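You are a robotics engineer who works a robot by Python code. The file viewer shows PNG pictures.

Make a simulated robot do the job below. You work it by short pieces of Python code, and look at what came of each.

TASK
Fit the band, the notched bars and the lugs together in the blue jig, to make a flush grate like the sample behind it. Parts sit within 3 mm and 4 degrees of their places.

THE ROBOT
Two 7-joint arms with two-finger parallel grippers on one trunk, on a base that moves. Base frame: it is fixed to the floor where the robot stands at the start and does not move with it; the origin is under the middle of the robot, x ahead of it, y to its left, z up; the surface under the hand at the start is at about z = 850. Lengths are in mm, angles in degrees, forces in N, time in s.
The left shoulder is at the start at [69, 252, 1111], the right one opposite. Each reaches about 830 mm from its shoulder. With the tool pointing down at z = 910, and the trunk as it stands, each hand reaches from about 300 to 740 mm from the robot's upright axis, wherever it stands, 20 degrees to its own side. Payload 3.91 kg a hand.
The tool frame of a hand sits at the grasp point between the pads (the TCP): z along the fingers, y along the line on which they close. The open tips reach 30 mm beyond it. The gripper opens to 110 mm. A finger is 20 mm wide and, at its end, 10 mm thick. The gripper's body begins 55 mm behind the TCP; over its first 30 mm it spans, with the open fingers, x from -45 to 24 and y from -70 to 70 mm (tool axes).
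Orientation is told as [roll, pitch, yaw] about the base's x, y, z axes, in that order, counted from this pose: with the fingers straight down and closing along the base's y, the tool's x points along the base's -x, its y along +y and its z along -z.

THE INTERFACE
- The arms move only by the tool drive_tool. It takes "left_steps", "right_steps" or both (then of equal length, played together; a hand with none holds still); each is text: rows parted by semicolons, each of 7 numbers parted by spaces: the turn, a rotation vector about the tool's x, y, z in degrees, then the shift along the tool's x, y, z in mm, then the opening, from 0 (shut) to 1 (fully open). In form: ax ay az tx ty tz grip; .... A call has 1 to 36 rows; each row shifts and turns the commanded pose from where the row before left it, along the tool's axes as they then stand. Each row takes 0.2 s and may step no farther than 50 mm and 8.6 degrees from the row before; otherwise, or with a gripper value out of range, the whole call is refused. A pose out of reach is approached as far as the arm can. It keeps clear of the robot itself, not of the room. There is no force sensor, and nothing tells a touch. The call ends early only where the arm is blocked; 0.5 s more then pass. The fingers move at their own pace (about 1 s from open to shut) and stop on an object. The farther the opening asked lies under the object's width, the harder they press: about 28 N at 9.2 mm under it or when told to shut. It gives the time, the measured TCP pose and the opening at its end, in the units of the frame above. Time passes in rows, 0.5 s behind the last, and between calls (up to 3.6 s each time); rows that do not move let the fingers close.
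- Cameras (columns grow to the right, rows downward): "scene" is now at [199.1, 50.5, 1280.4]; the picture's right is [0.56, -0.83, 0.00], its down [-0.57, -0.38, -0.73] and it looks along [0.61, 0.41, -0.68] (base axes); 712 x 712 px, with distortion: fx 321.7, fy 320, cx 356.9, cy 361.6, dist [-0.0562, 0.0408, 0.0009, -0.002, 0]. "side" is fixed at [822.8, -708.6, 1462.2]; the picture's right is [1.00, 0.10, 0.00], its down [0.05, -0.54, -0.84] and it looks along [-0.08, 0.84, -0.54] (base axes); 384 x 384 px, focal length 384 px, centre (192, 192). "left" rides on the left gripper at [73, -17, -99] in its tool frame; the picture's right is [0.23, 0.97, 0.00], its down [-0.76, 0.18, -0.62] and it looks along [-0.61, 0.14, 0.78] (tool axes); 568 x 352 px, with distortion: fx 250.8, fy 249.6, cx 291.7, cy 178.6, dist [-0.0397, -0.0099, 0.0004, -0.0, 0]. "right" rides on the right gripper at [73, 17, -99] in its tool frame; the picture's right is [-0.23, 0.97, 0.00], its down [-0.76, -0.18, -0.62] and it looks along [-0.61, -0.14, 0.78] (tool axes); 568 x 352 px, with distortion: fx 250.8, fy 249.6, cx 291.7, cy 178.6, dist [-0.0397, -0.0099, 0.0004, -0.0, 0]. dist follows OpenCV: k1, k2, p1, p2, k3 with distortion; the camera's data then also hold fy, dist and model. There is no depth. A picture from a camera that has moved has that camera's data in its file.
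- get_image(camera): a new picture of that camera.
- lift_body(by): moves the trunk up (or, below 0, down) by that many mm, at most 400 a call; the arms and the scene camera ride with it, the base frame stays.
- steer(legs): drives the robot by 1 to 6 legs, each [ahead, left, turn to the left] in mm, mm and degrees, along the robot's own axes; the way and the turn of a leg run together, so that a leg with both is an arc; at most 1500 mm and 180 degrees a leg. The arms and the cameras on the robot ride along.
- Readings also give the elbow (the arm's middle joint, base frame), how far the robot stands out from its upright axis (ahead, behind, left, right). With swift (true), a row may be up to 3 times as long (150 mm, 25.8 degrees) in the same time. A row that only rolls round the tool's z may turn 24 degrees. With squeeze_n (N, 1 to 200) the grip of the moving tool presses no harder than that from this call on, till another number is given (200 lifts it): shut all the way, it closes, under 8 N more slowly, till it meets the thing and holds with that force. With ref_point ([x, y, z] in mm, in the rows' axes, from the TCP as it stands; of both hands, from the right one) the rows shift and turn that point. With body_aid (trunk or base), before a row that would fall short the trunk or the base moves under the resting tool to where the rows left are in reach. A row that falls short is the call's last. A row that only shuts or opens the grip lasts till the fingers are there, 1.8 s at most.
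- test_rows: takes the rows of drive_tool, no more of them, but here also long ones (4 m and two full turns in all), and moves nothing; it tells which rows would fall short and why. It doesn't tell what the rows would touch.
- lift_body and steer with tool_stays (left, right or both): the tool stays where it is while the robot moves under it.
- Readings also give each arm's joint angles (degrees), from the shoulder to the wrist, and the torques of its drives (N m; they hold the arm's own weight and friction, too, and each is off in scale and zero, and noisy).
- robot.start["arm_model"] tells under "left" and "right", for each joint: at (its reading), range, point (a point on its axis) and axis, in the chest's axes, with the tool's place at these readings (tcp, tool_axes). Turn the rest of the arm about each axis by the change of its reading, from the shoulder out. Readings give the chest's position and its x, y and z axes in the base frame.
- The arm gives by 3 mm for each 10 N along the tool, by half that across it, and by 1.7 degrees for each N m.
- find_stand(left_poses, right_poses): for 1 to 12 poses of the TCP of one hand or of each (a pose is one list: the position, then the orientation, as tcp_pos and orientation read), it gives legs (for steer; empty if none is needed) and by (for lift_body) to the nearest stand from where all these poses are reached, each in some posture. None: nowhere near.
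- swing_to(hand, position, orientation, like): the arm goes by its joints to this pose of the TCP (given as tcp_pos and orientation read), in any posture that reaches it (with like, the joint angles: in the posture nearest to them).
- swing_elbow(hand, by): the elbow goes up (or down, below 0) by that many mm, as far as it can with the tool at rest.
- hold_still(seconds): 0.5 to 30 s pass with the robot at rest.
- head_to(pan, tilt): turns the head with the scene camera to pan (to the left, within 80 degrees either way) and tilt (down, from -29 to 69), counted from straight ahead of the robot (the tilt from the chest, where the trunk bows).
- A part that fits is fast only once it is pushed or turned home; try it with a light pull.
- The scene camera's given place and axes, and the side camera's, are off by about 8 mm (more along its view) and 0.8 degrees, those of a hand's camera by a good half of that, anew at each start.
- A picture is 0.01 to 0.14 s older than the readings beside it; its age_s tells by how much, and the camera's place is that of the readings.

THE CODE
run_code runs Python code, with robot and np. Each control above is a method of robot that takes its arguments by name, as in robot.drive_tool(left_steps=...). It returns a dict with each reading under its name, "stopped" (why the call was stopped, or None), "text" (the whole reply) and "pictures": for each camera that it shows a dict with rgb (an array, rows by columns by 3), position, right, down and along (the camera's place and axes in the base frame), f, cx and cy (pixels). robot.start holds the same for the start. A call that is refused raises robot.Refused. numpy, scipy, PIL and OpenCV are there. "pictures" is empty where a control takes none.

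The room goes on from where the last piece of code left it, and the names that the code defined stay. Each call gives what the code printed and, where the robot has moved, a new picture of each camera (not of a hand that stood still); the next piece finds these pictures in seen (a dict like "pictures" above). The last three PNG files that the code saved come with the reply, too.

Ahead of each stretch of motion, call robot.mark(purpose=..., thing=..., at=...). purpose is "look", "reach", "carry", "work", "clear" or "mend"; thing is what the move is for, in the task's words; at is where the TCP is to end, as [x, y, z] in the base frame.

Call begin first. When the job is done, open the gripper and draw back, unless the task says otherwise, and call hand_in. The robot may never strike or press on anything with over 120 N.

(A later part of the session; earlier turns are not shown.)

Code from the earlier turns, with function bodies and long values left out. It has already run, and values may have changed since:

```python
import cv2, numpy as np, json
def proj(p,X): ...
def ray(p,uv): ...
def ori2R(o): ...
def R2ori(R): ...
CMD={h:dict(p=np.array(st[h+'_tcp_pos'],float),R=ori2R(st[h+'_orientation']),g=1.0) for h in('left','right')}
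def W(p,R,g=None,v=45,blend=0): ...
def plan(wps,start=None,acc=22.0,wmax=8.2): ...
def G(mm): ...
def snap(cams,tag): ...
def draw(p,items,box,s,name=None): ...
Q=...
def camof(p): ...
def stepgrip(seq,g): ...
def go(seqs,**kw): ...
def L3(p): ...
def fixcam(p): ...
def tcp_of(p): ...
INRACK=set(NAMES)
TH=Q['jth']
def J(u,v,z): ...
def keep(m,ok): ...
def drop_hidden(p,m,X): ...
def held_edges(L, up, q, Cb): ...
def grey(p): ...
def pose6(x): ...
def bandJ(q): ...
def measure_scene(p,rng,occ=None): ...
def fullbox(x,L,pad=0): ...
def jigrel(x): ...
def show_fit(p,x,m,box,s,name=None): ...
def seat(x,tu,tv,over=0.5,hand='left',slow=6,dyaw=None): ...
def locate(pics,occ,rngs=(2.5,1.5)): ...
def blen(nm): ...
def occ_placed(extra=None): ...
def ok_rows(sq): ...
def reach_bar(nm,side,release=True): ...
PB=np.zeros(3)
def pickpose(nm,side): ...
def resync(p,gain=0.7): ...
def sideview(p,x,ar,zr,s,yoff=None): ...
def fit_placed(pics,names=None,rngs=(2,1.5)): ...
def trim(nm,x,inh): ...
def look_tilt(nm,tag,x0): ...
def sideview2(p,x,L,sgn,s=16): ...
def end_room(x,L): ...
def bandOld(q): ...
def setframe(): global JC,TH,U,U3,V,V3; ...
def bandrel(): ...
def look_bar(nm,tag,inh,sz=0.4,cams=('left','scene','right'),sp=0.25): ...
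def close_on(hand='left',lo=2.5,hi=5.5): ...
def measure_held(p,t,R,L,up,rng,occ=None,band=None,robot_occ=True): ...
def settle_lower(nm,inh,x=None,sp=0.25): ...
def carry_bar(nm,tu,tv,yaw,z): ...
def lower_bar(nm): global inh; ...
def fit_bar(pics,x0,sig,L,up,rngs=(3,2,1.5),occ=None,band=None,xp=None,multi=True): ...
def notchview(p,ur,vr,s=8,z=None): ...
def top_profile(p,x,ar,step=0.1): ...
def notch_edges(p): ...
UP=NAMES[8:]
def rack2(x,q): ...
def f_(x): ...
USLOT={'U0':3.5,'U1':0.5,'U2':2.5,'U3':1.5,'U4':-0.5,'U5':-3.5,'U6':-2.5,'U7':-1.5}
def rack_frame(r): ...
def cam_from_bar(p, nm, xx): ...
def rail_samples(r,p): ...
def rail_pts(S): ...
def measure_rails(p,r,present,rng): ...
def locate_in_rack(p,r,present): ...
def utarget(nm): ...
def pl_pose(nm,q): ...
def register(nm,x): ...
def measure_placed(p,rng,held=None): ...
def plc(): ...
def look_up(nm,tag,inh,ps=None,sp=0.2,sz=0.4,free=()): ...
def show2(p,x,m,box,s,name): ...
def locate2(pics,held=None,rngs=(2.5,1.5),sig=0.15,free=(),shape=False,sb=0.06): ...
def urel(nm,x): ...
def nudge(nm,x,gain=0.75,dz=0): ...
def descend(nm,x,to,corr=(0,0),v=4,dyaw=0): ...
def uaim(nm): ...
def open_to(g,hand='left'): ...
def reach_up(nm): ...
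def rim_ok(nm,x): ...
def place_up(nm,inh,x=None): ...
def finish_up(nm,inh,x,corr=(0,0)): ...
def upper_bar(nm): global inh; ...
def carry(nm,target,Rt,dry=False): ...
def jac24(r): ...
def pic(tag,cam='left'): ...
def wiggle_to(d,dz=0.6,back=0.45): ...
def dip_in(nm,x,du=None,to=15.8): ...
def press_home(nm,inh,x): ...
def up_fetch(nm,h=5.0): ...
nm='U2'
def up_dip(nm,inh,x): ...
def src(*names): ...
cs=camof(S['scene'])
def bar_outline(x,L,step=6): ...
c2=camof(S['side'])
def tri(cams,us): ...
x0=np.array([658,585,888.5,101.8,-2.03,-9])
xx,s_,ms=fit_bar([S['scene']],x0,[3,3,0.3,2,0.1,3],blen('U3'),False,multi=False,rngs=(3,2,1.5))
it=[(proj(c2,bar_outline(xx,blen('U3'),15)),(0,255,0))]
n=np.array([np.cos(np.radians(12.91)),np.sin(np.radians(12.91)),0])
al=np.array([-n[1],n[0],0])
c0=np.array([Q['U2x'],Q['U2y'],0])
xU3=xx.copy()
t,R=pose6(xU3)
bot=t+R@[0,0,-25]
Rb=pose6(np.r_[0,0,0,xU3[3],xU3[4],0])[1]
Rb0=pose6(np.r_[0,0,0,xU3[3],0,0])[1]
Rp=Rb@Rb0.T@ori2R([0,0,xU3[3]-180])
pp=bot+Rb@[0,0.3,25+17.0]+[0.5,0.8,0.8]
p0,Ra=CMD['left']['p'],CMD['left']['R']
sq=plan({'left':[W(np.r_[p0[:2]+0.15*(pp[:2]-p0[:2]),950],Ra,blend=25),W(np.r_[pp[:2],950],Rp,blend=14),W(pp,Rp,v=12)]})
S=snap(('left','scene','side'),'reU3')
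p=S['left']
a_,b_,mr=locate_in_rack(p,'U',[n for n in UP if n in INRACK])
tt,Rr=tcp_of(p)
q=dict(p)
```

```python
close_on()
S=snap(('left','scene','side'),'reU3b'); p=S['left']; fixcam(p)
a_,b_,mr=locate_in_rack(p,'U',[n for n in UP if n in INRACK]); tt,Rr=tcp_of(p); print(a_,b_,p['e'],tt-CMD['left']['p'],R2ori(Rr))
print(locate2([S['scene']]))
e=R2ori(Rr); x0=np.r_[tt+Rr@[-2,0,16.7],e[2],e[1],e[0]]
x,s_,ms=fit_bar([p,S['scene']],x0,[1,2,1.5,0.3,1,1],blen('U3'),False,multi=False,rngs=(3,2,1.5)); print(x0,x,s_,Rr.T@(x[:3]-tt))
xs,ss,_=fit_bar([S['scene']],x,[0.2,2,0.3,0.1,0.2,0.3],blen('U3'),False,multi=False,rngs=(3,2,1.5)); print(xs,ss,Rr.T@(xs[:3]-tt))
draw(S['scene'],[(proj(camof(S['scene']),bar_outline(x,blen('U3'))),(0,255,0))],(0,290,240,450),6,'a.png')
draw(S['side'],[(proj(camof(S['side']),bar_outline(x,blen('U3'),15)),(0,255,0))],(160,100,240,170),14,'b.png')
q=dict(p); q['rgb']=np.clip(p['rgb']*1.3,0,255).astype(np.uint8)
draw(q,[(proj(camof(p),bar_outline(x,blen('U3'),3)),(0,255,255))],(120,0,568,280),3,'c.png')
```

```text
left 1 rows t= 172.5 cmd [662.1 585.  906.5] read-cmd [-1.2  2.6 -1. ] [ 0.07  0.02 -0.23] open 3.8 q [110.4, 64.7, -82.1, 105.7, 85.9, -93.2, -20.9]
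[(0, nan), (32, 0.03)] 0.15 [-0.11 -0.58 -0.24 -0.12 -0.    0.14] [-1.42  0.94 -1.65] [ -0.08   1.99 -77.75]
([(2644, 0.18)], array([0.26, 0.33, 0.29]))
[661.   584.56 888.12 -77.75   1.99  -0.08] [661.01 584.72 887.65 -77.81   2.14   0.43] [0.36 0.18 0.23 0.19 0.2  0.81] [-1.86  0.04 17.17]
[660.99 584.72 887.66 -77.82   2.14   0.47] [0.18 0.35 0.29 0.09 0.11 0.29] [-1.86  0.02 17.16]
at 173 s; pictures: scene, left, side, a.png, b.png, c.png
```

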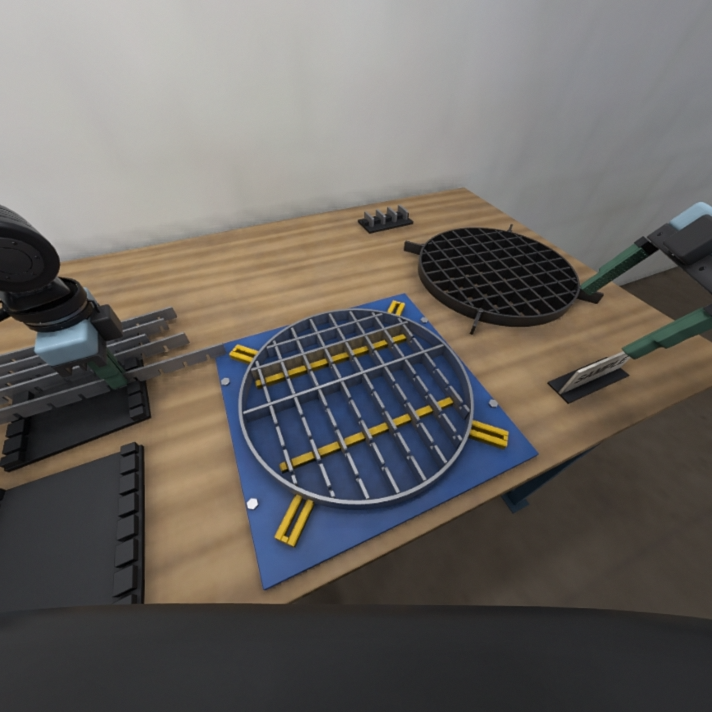

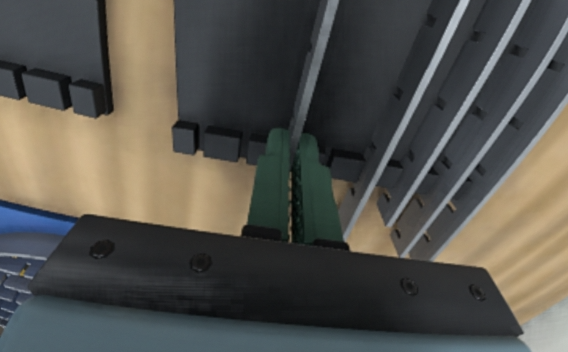

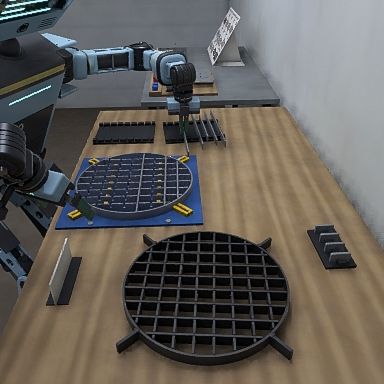

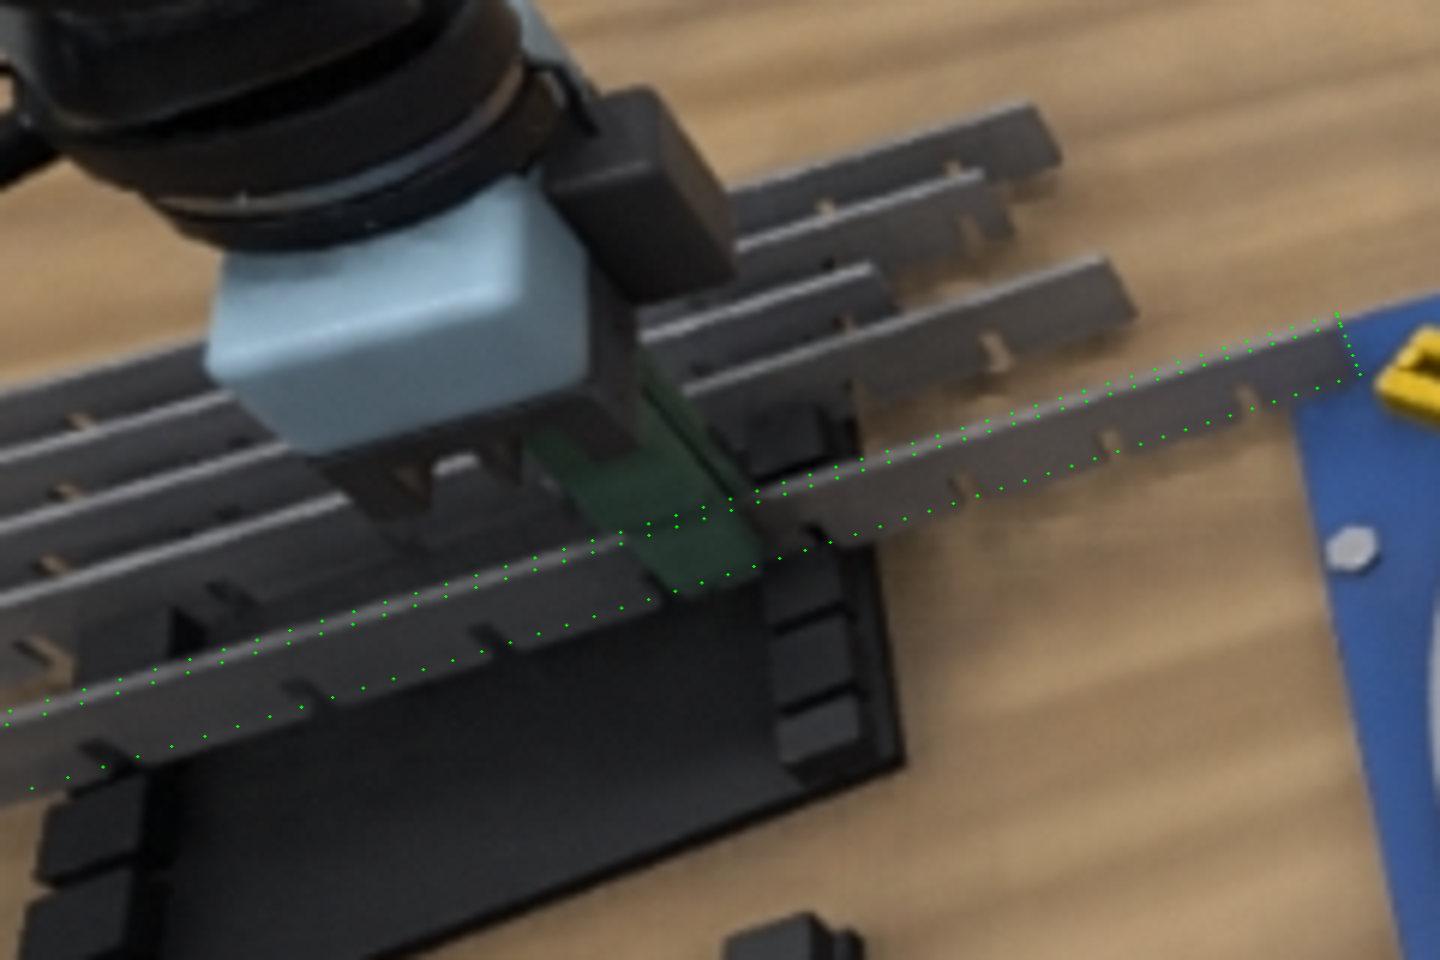

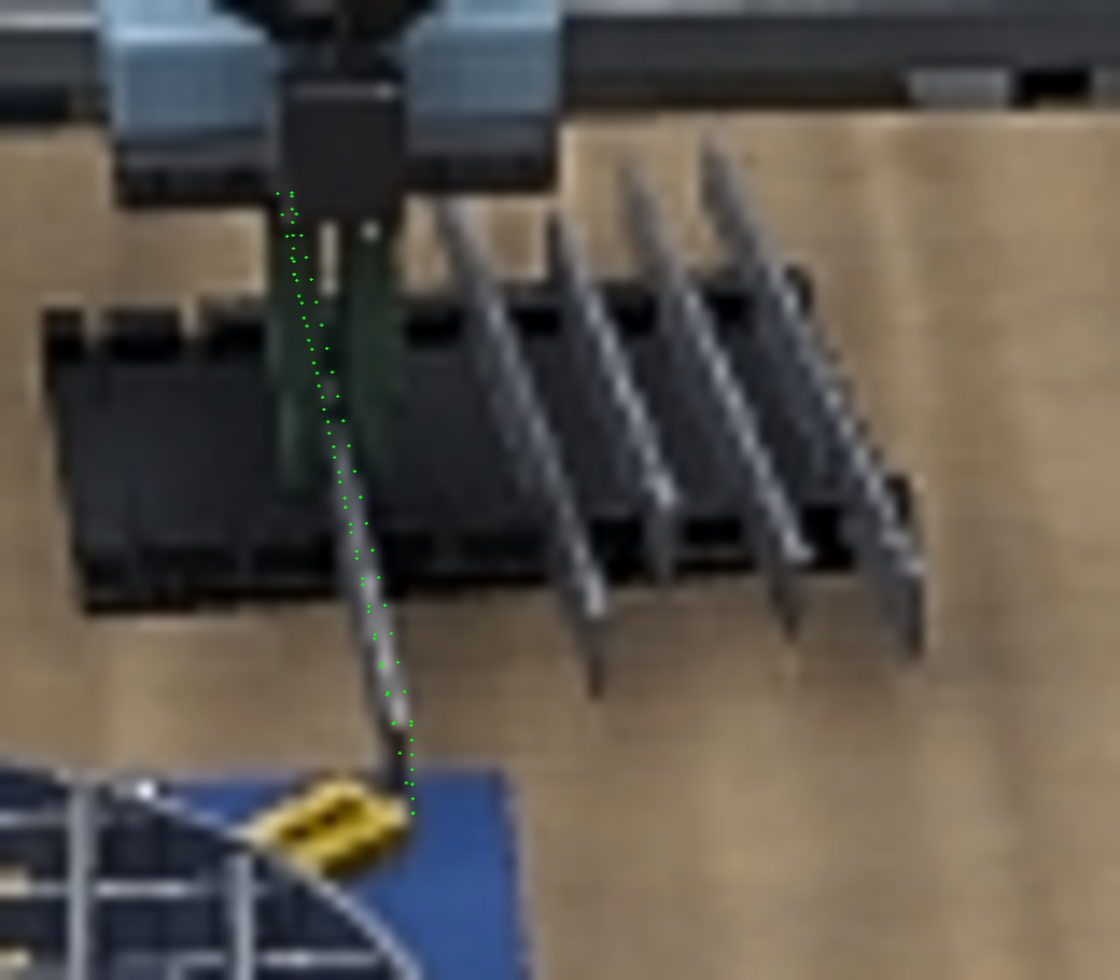

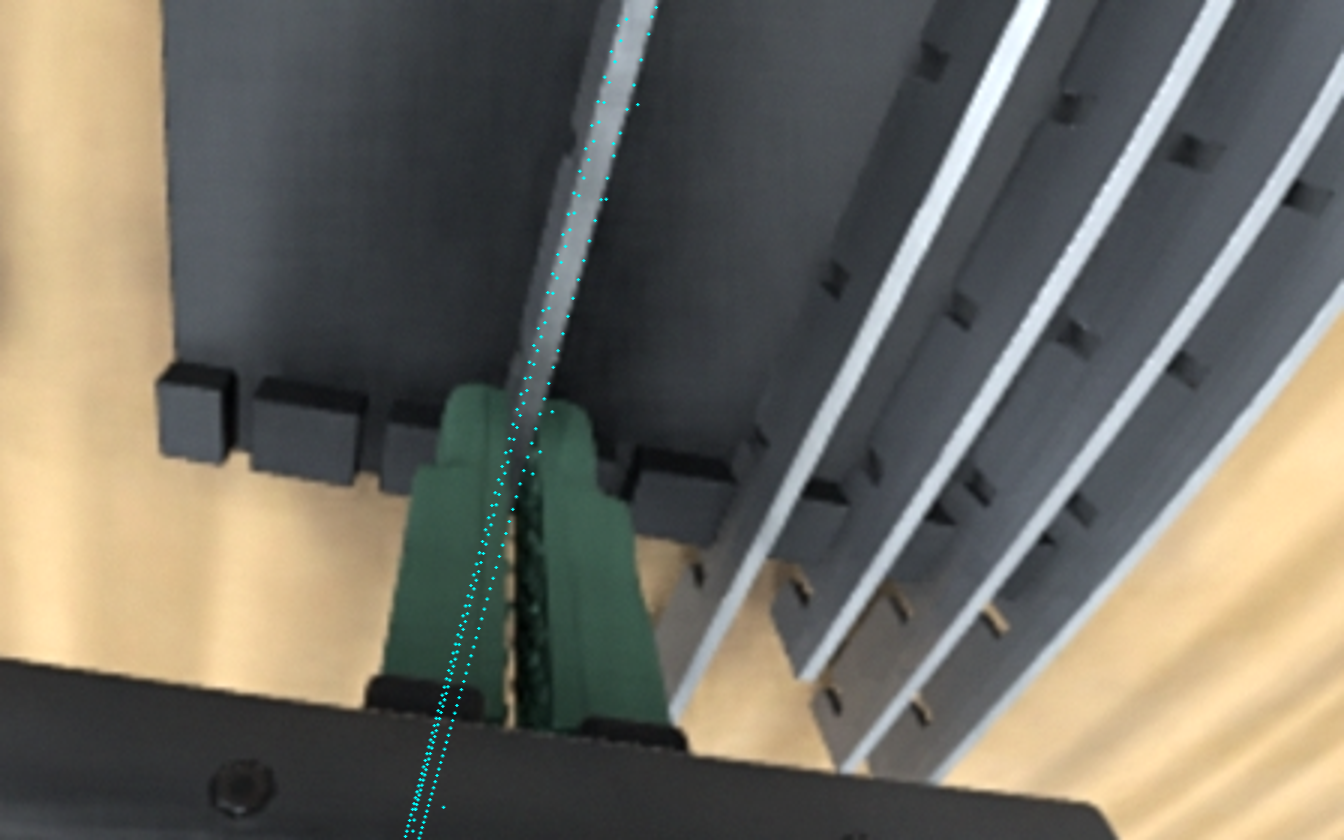

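```python
inh=np.array([-2.2,0,17.1]); a_=uaim(nm); tgt=J(USLOT[nm]*Q['pitch']+a_[0],a_[1]-inh[0],883+25+6+inh[2])
sq=carry(nm,tgt,ori2R([0,0,TH-90])); sq['left']+=sq['left'][-1:]*2; ok_rows(sq)
robot.mark(purpose='carry',thing='notched bar',at=L3(J(USLOT[nm]*Q['pitch'],2,899.5))); o=go(sq)
if not 2.5<o['left_opening']<5.5: raise RuntimeError('grip')
x,ps,ms=look_up(nm,'hover',inh,sp=0.6,sz=0.8)
show2(ps[0],x,ms[0],(100,0,520,250),3.0,'a.png')
draw(ps[1],[(proj(camof(ps[1]),bar_outline(x,blen(nm),12)),(0,255,0))],(230,300,450,400),6.5,'b.png')
```

```text
left 16 rows t= 175.8 cmd [607.  253.  931.1] read-cmd [-1.5  2.1 -1.5] [0.16 0.32 0.23] open 3.8 q [116.0, 15.5, -84.0, 86.5, 87.0, -95.1, 5.1]
hover U3 rel [-1.39  0.46 29.67  0.23  0.12 -0.32] sd [0.26 0.1  0.23 0.09 0.15 0.29] 
   prior [-1.4   0.43 28.96  0.25 -0.03 -0.28] scene v 0.53 0.5 ([(1065, 0.27), (1903, 0.17)], array([0.15, 0.14, 0.1 ])) tcp-cmd [-1.07  0.02 -2.12] room [1.13 1.04]
at 176 s; pictures: scene, left, side, a.png, b.png
```

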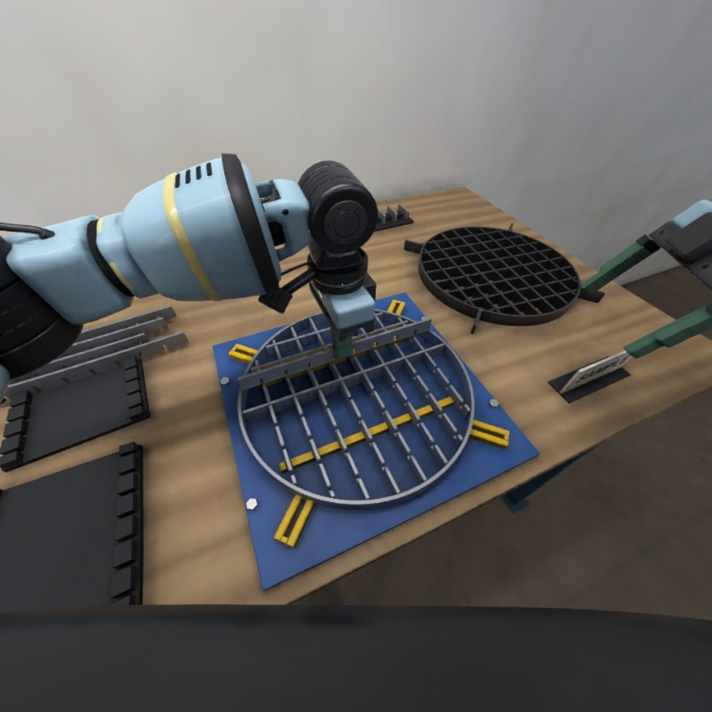

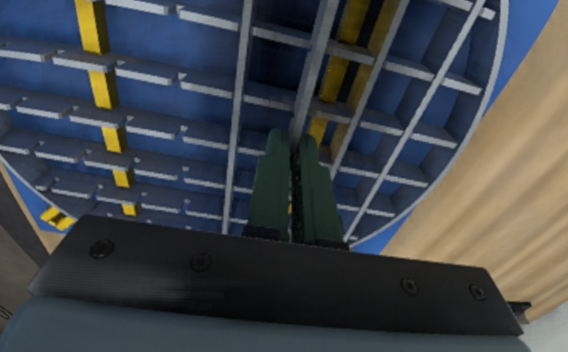

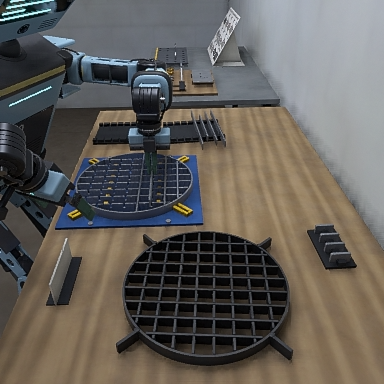

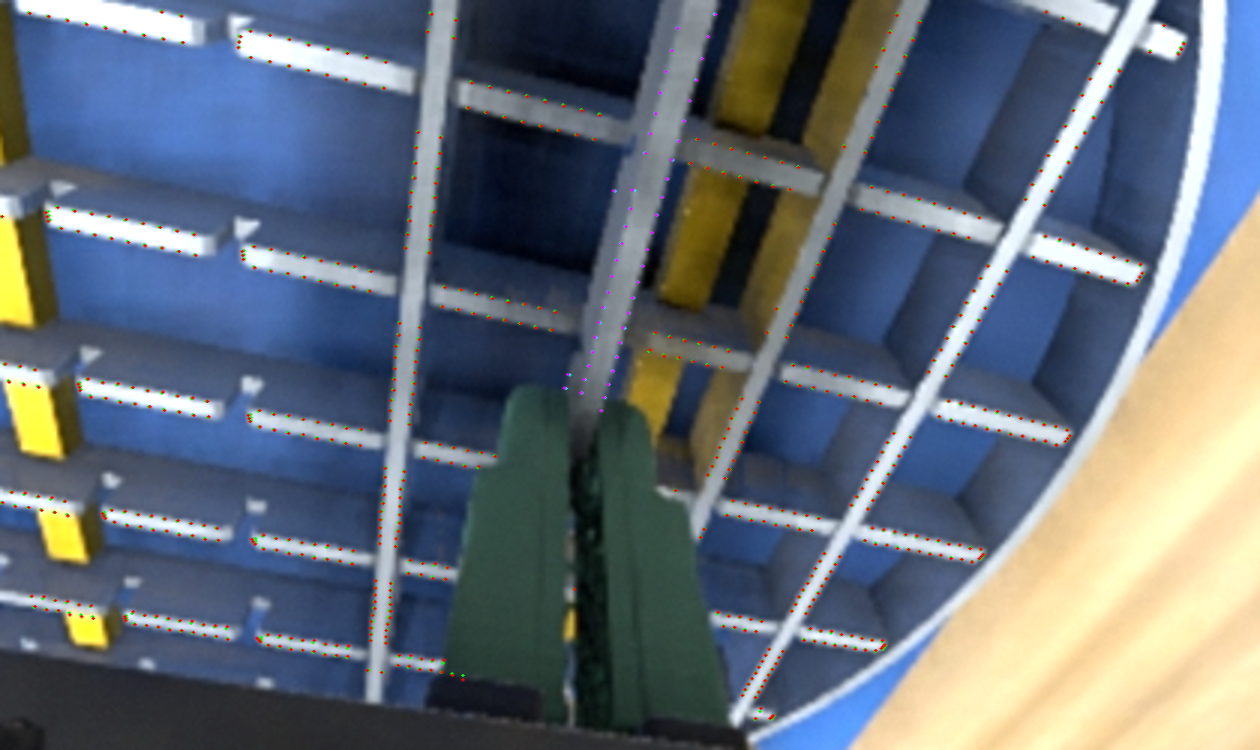

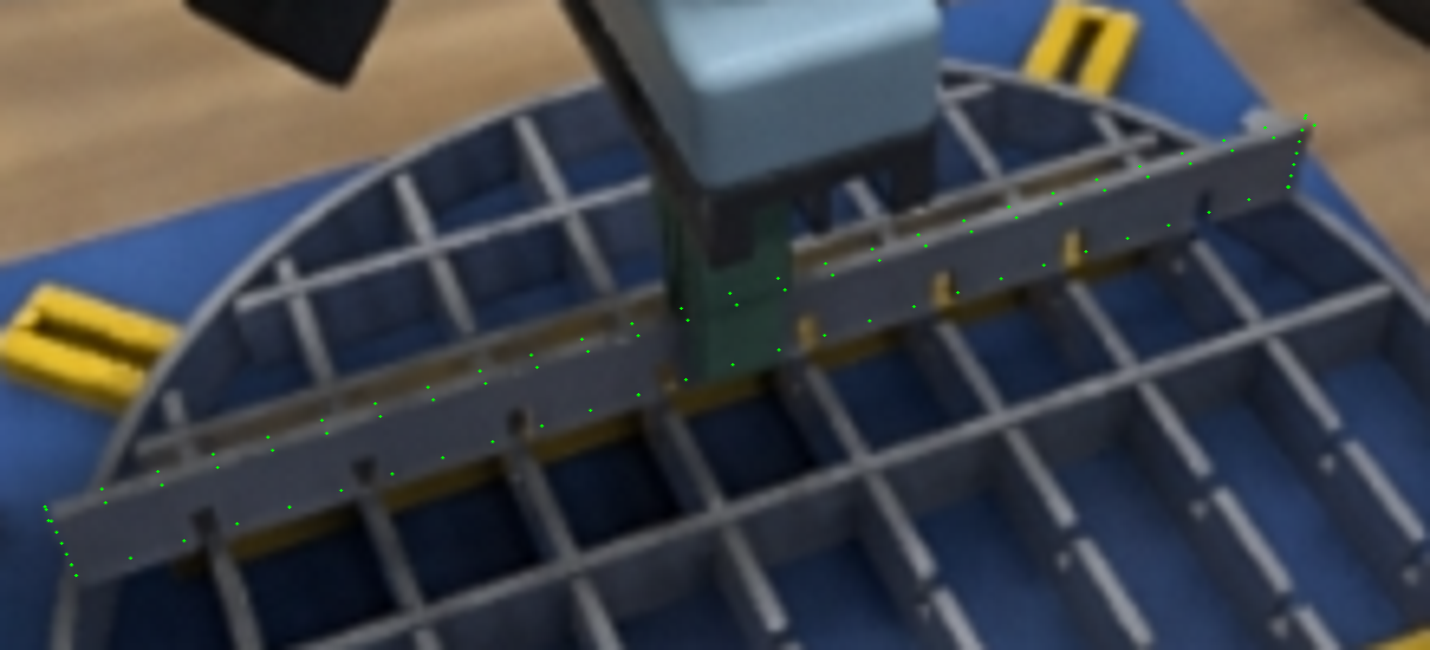

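```python
inh[2]=16.7
x,ps,ms=up_dip(nm,inh,x)
```

```text
dip 1 -0.14 0.76 0.84
left 7 rows t= 177.4 cmd [607.9 253.  916.7] read-cmd [-1.2  1.  -0.6] [-0.18 -0.02  0.03] open 3.8 q [114.8, 15.8, -84.5, 86.8, 85.6, -93.8, 4.5]
half U3 rel [-0.28  0.6  16.4  -0.2  -0.22  0.  ] sd [0.29 0.1  0.23 0.1  0.16 0.29] 
   prior [-0.27  0.53 16.01 -0.2  -0.36 -0.01] scene v 1.35 0.74 ([(944, 0.25), (1849, 0.18)], array([0.14, 0.14, 0.09])) tcp-cmd [-0.88  0.36 -1.11] room [0.36 0.99]
at 177 s; pictures: scene, left, side, a.png, b.png
```

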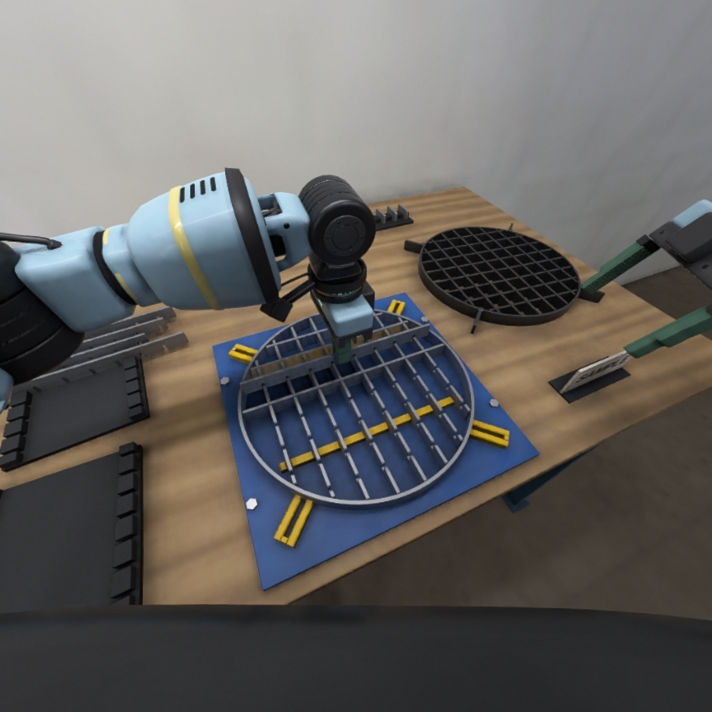

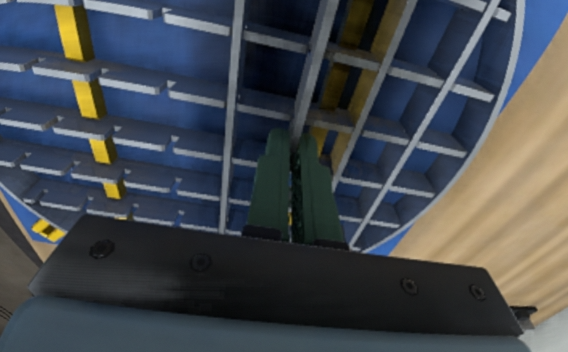

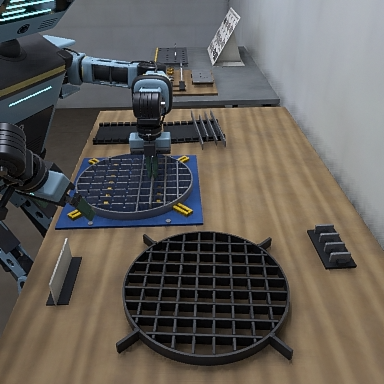

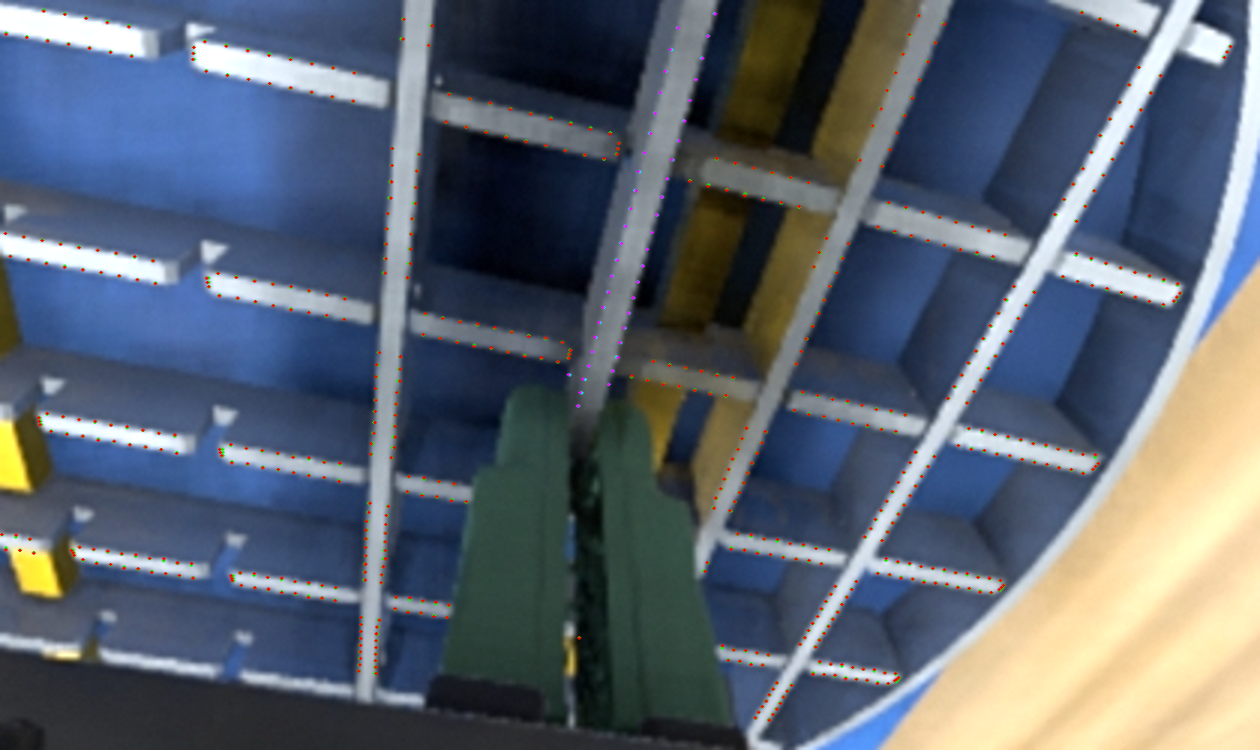

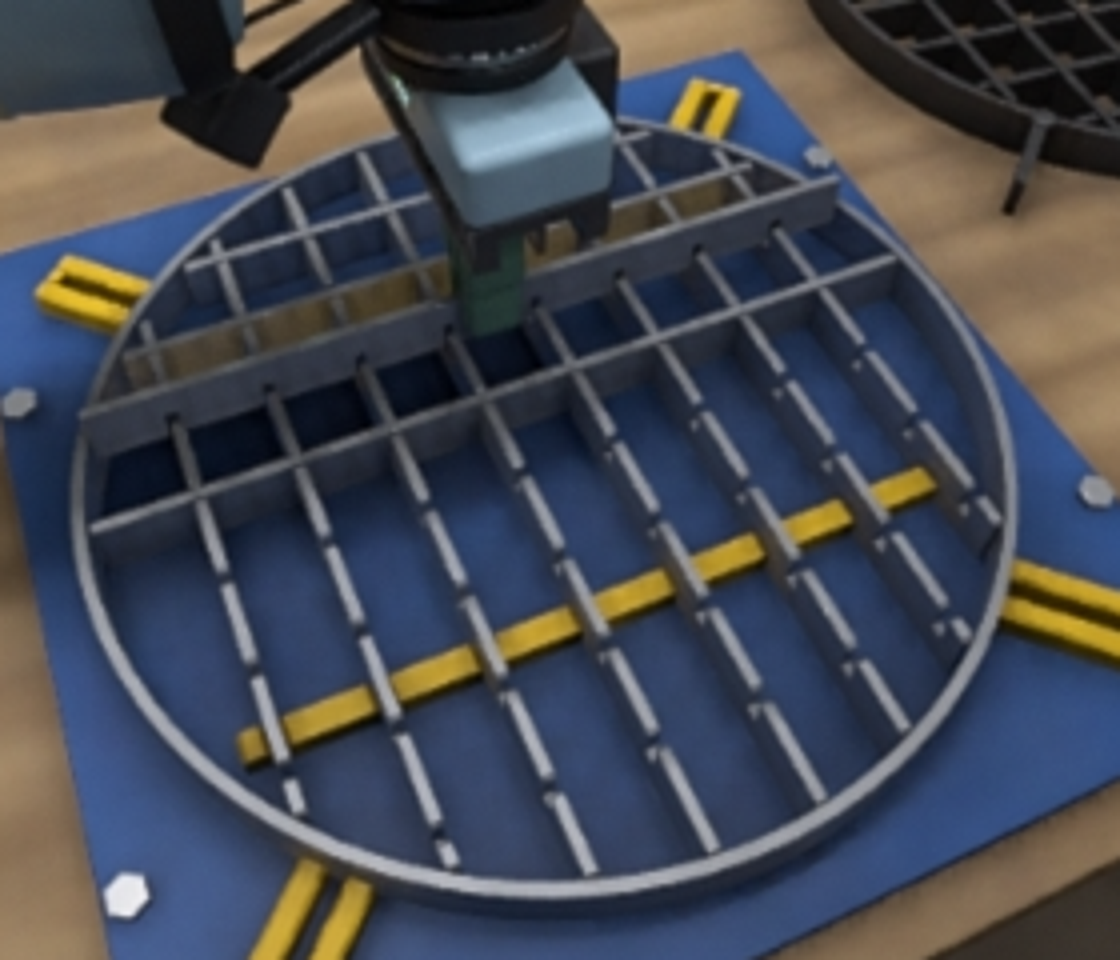

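```python
press_home(nm,inh,x)
```

```text
left 5 rows t= 178.7 cmd [607.9 253.  898.9] read-cmd [-0.5  0.9  1.1] [ 0.05  0.01 -0.17] open 3.8 q [113.2, 15.7, -85.3, 86.4, 84.2, -92.7, 4.4]
down U3 rel [-0.35  0.37 -0.52 -0.13 -0.14  0.04] sd [0.29 0.11 0.26 0.1  0.17 0.3 ] 
   prior [-0.3   0.37 -1.13 -0.15 -0.12  0.01] scene v 0.39 0.91 ([(883, 0.27), (1848, 0.19)], array([0.13, 0.17, 0.09])) tcp-cmd [-0.89  0.12 -0.44] room [0.58 0.76]
L5(0.01 0.21 -0.03)  L7(-0.06 0.22 -0.07)  L4(-0.33 0.50 0.03)  L6(-0.28 0.20 0.14)  L2(-0.42 0.31 0.02)  L0(-0.39 0.05 0.14)  L3(-0.44 0.23 0.13)  L1(-0.57 0.20 0.11)  U1(-0.58 -0.37 0.05)  U3(-0.35 0.37 -0.13)  U2(-0.53 0.40 0.12)  U0(-0.52 0.05 -0.04) band [0.37 0.36]
at 179 s; pictures: scene, left, side, a.png, b.png
```

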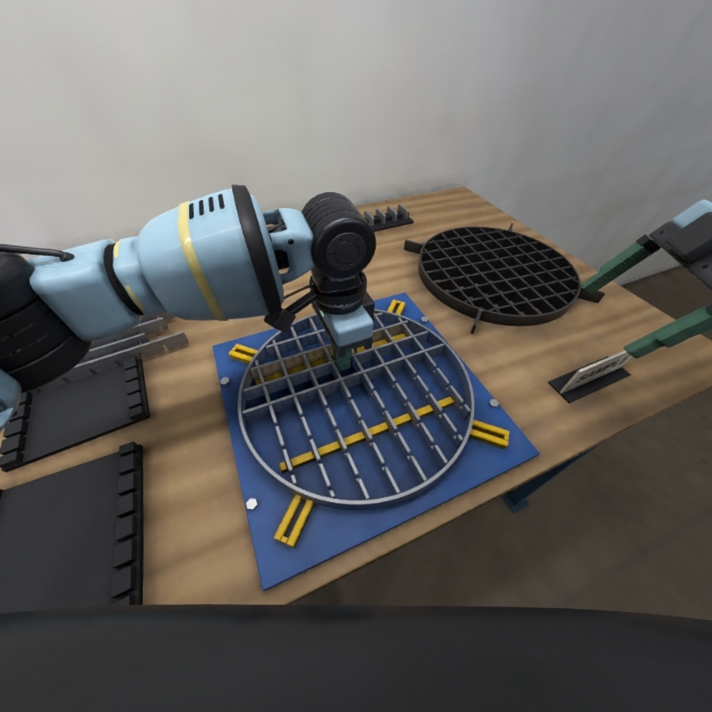

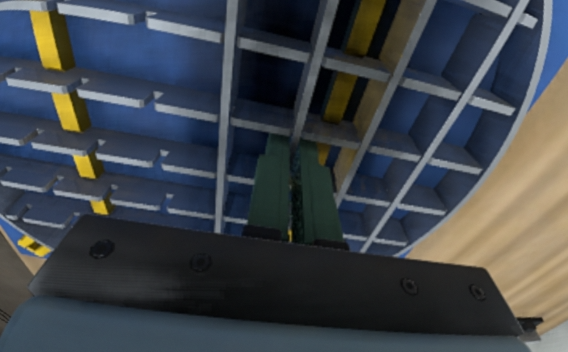

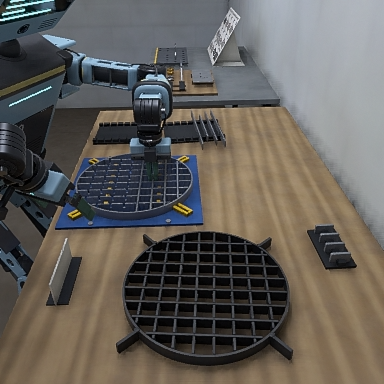

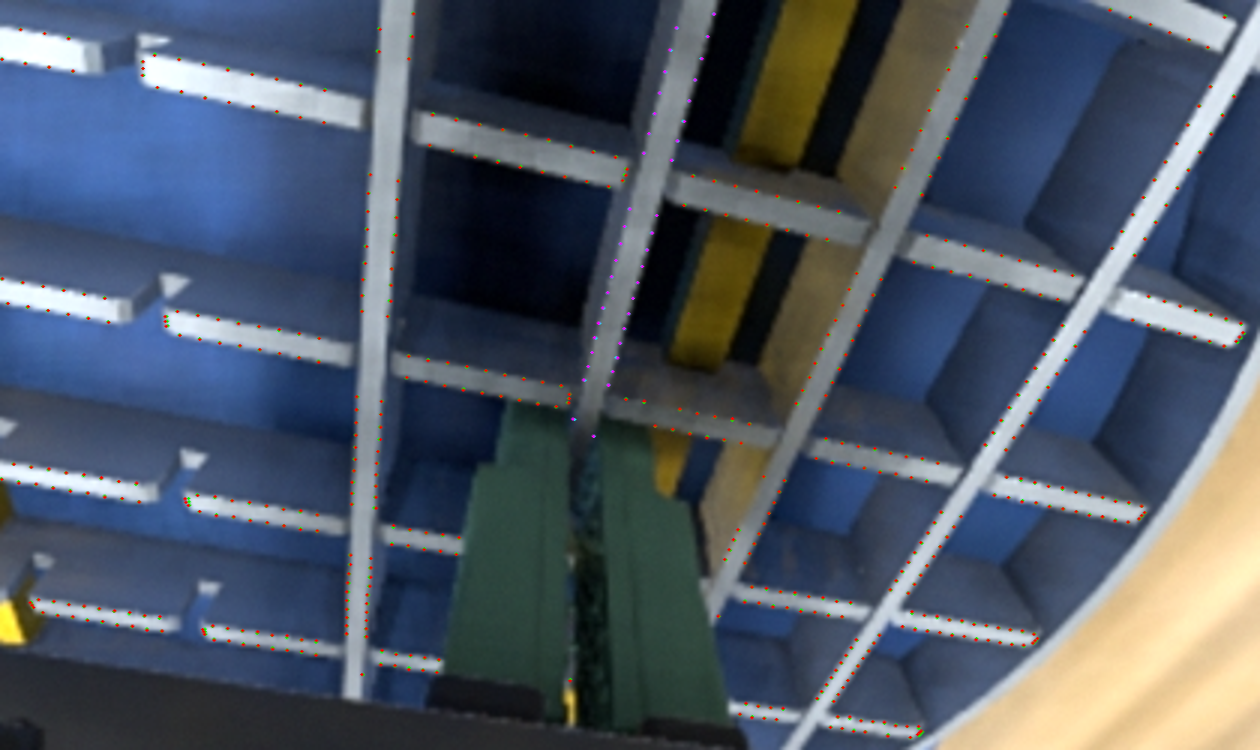

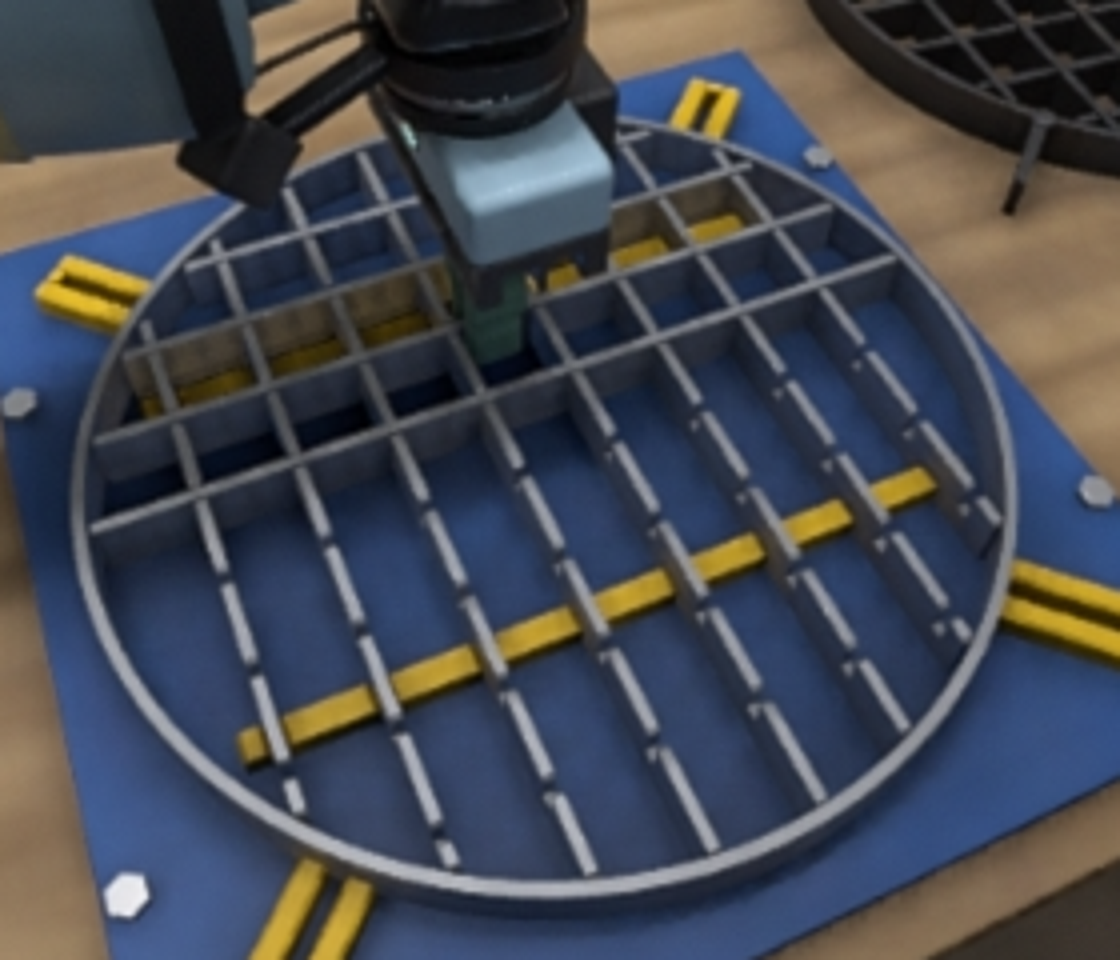

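```python
UT=-0.4; print(PB); PB=np.array(PB,float)+[0.6,0.9,0]
nm='U4'; inh,x,ps,ms=up_fetch(nm,5.5)
```

```text
[0. 0. 0.]
left 1 rows t= 179.2 cmd [607.4 253.1 898.9] read-cmd [-0.5  0.6  0.9] [ 0.05  0.01 -0.17] open 16.6 q [113.2, 15.6, -85.4, 86.4, 84.1, -92.7, 4.4]
left 15 rows t= 182.7 cmd [700.9 656.  896.1] read-cmd [-1.4  0.9 -1.2] [-0.1  -0.02 -0.11] open 16.7 q [110.3, 69.1, -83.1, 94.8, 86.9, -88.9, -35.4]
rack [(26, 0.11), (33, 0.1)] 0.22 [ 0.81 -1.4   0.3  -0.05 -0.14  0.1 ] inh [ 0.4  -0.51 11.2 ] tcp-cmd [-0.05 -1.14 -1.8 ]
left 1 rows t= 183.2 cmd [700.9 656.  896.1] read-cmd [-1.4  0.9 -1.4] [-0.19 -0.04 -0.11] open 3.6 q [110.3, 69.1, -83.1, 94.8, 86.9, -88.9, -35.4]
left 18 rows t= 186.9 cmd [536.2 240.6 924.7] read-cmd [-1.5  0.2 -1.3] [-0.03  0.2   0.33] open 3.6 q [115.2, 13.8, -85.3, 97.6, 87.1, -94.2, 18.0]
hover U4 rel [-1.67 -0.34 28.57  0.23 -0.01 -0.35] sd [0.28 0.09 0.22 0.08 0.13 0.27] 
   prior [-1.6  -0.39 28.96  0.29 -0.1  -0.23] scene v 0.12 0.67 ([(1217, 0.25), (1225, 0.19)], array([0.14, 0.14, 0.09])) tcp-cmd [-1.05 -0.82 -1.62] room [ 1.03 -0.19]
at 187 s; pictures: scene, left, side, c.png, a.png, b.png
```

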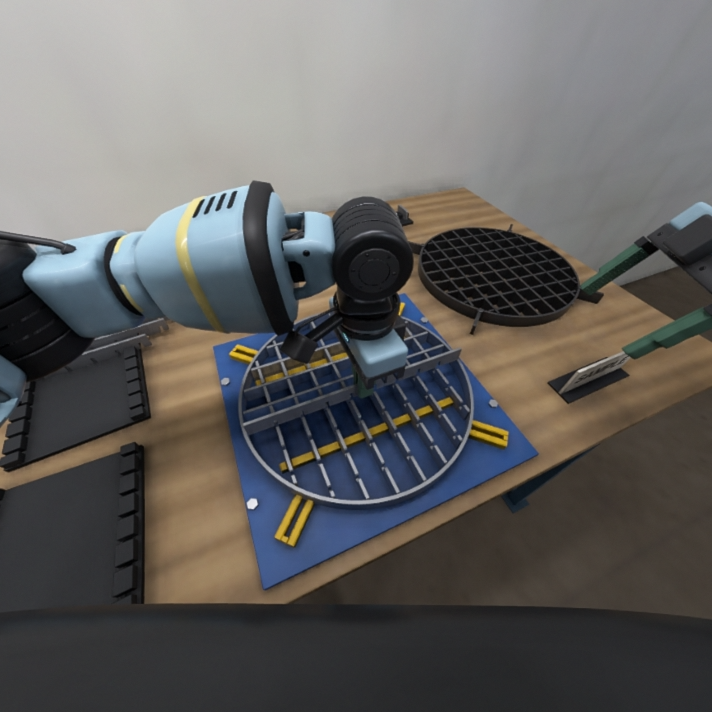

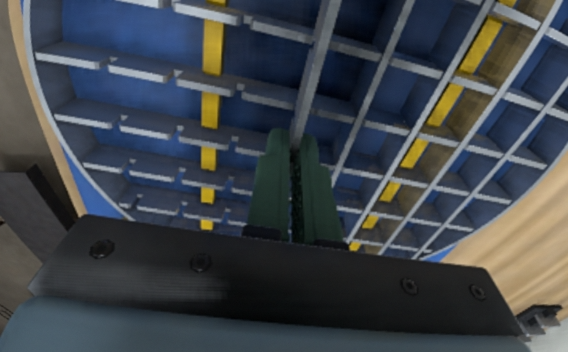

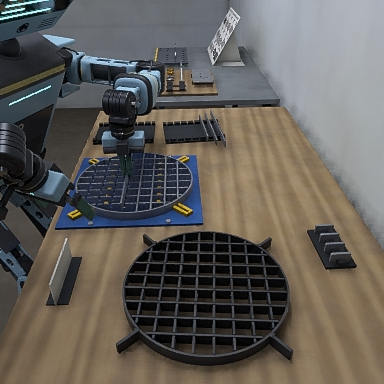

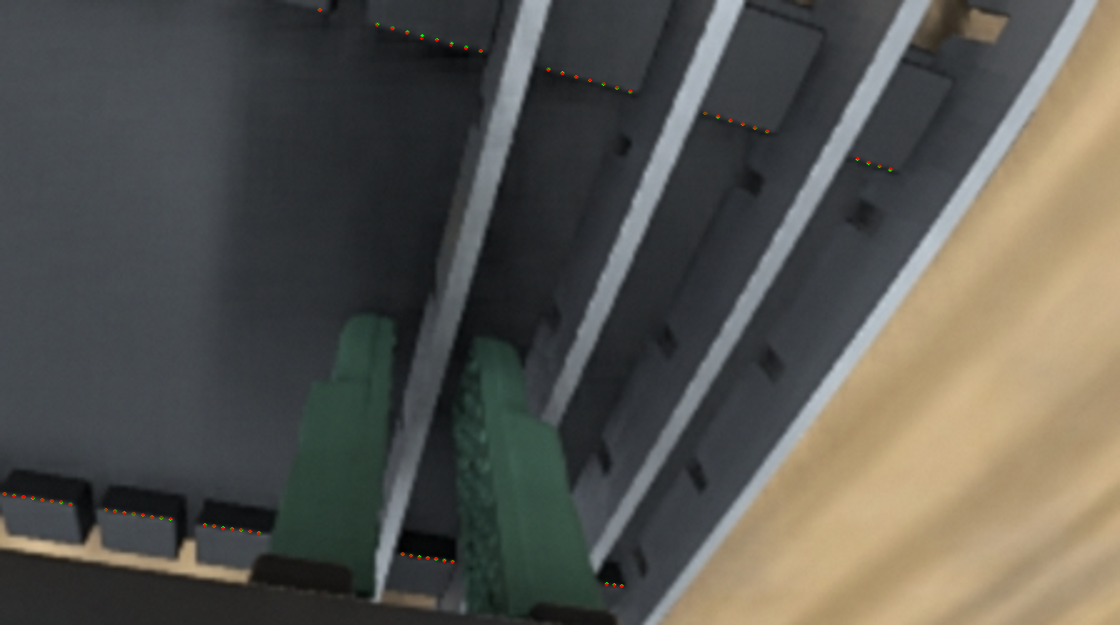

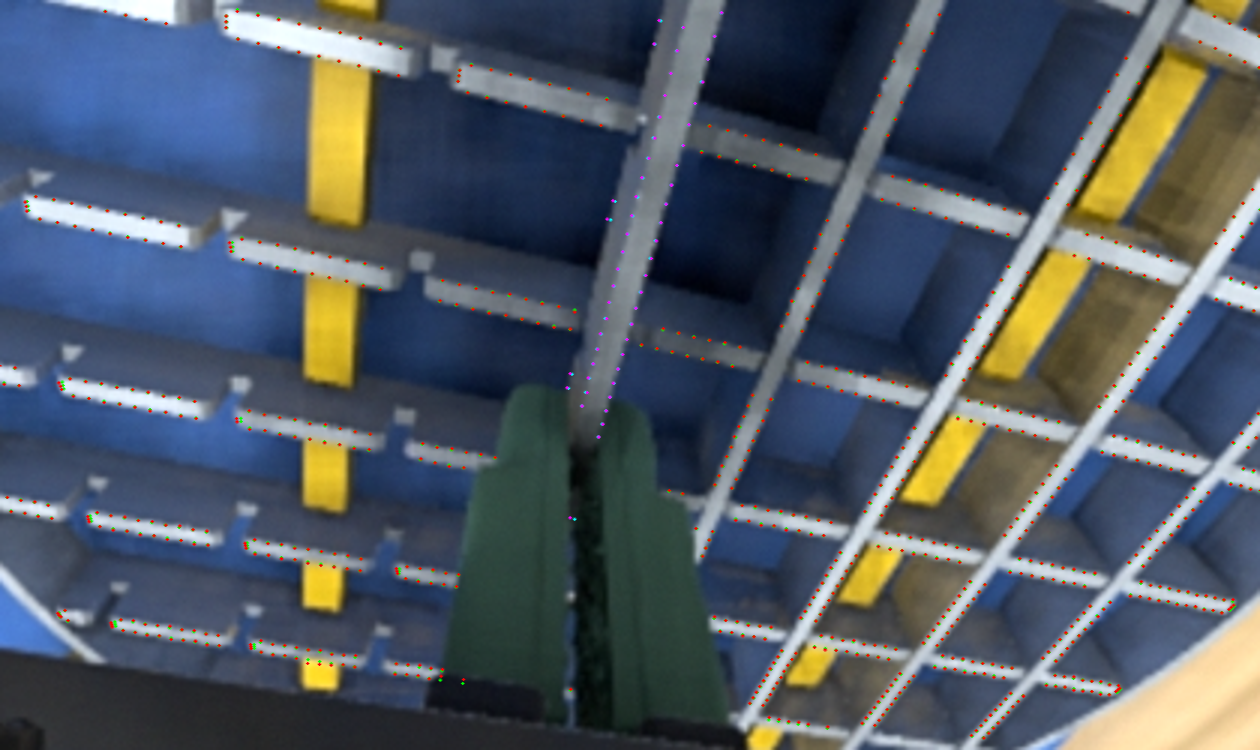

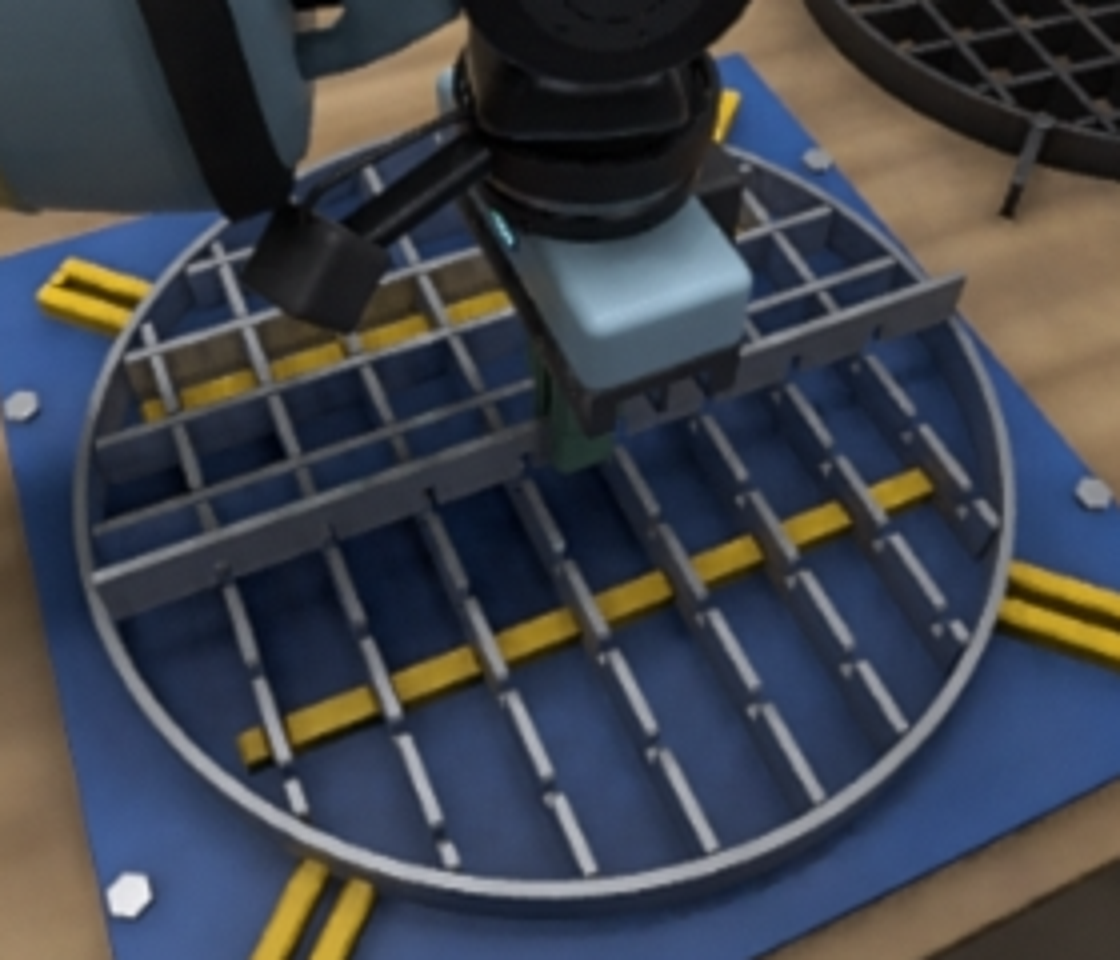

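```python
x,ps,ms=up_dip(nm,inh,x)
```

```text
dip 1 -0.22 0.75 0.95
left 7 rows t= 188.6 cmd [537.1 241.2 911.4] read-cmd [-0.7  1.5 -0.1] [ 0.   -0.1  -0.17] open 3.6 q [114.0, 14.1, -86.1, 97.8, 85.6, -93.3, 17.5]
half U4 rel [-0.08  0.88 16.   -0.07 -0.01 -0.04] sd [0.28 0.1  0.26 0.1  0.18 0.28] 
   prior [-0.04  0.85 16.46 -0.05 -0.11 -0.  ] scene v 1.02 0.75 ([(1078, 0.24), (1204, 0.19)], array([0.13, 0.14, 0.09])) tcp-cmd [-0.61  0.04 -0.85] room [0.14 1.14]
at 189 s; pictures: scene, left, side, a.png, b.png
```

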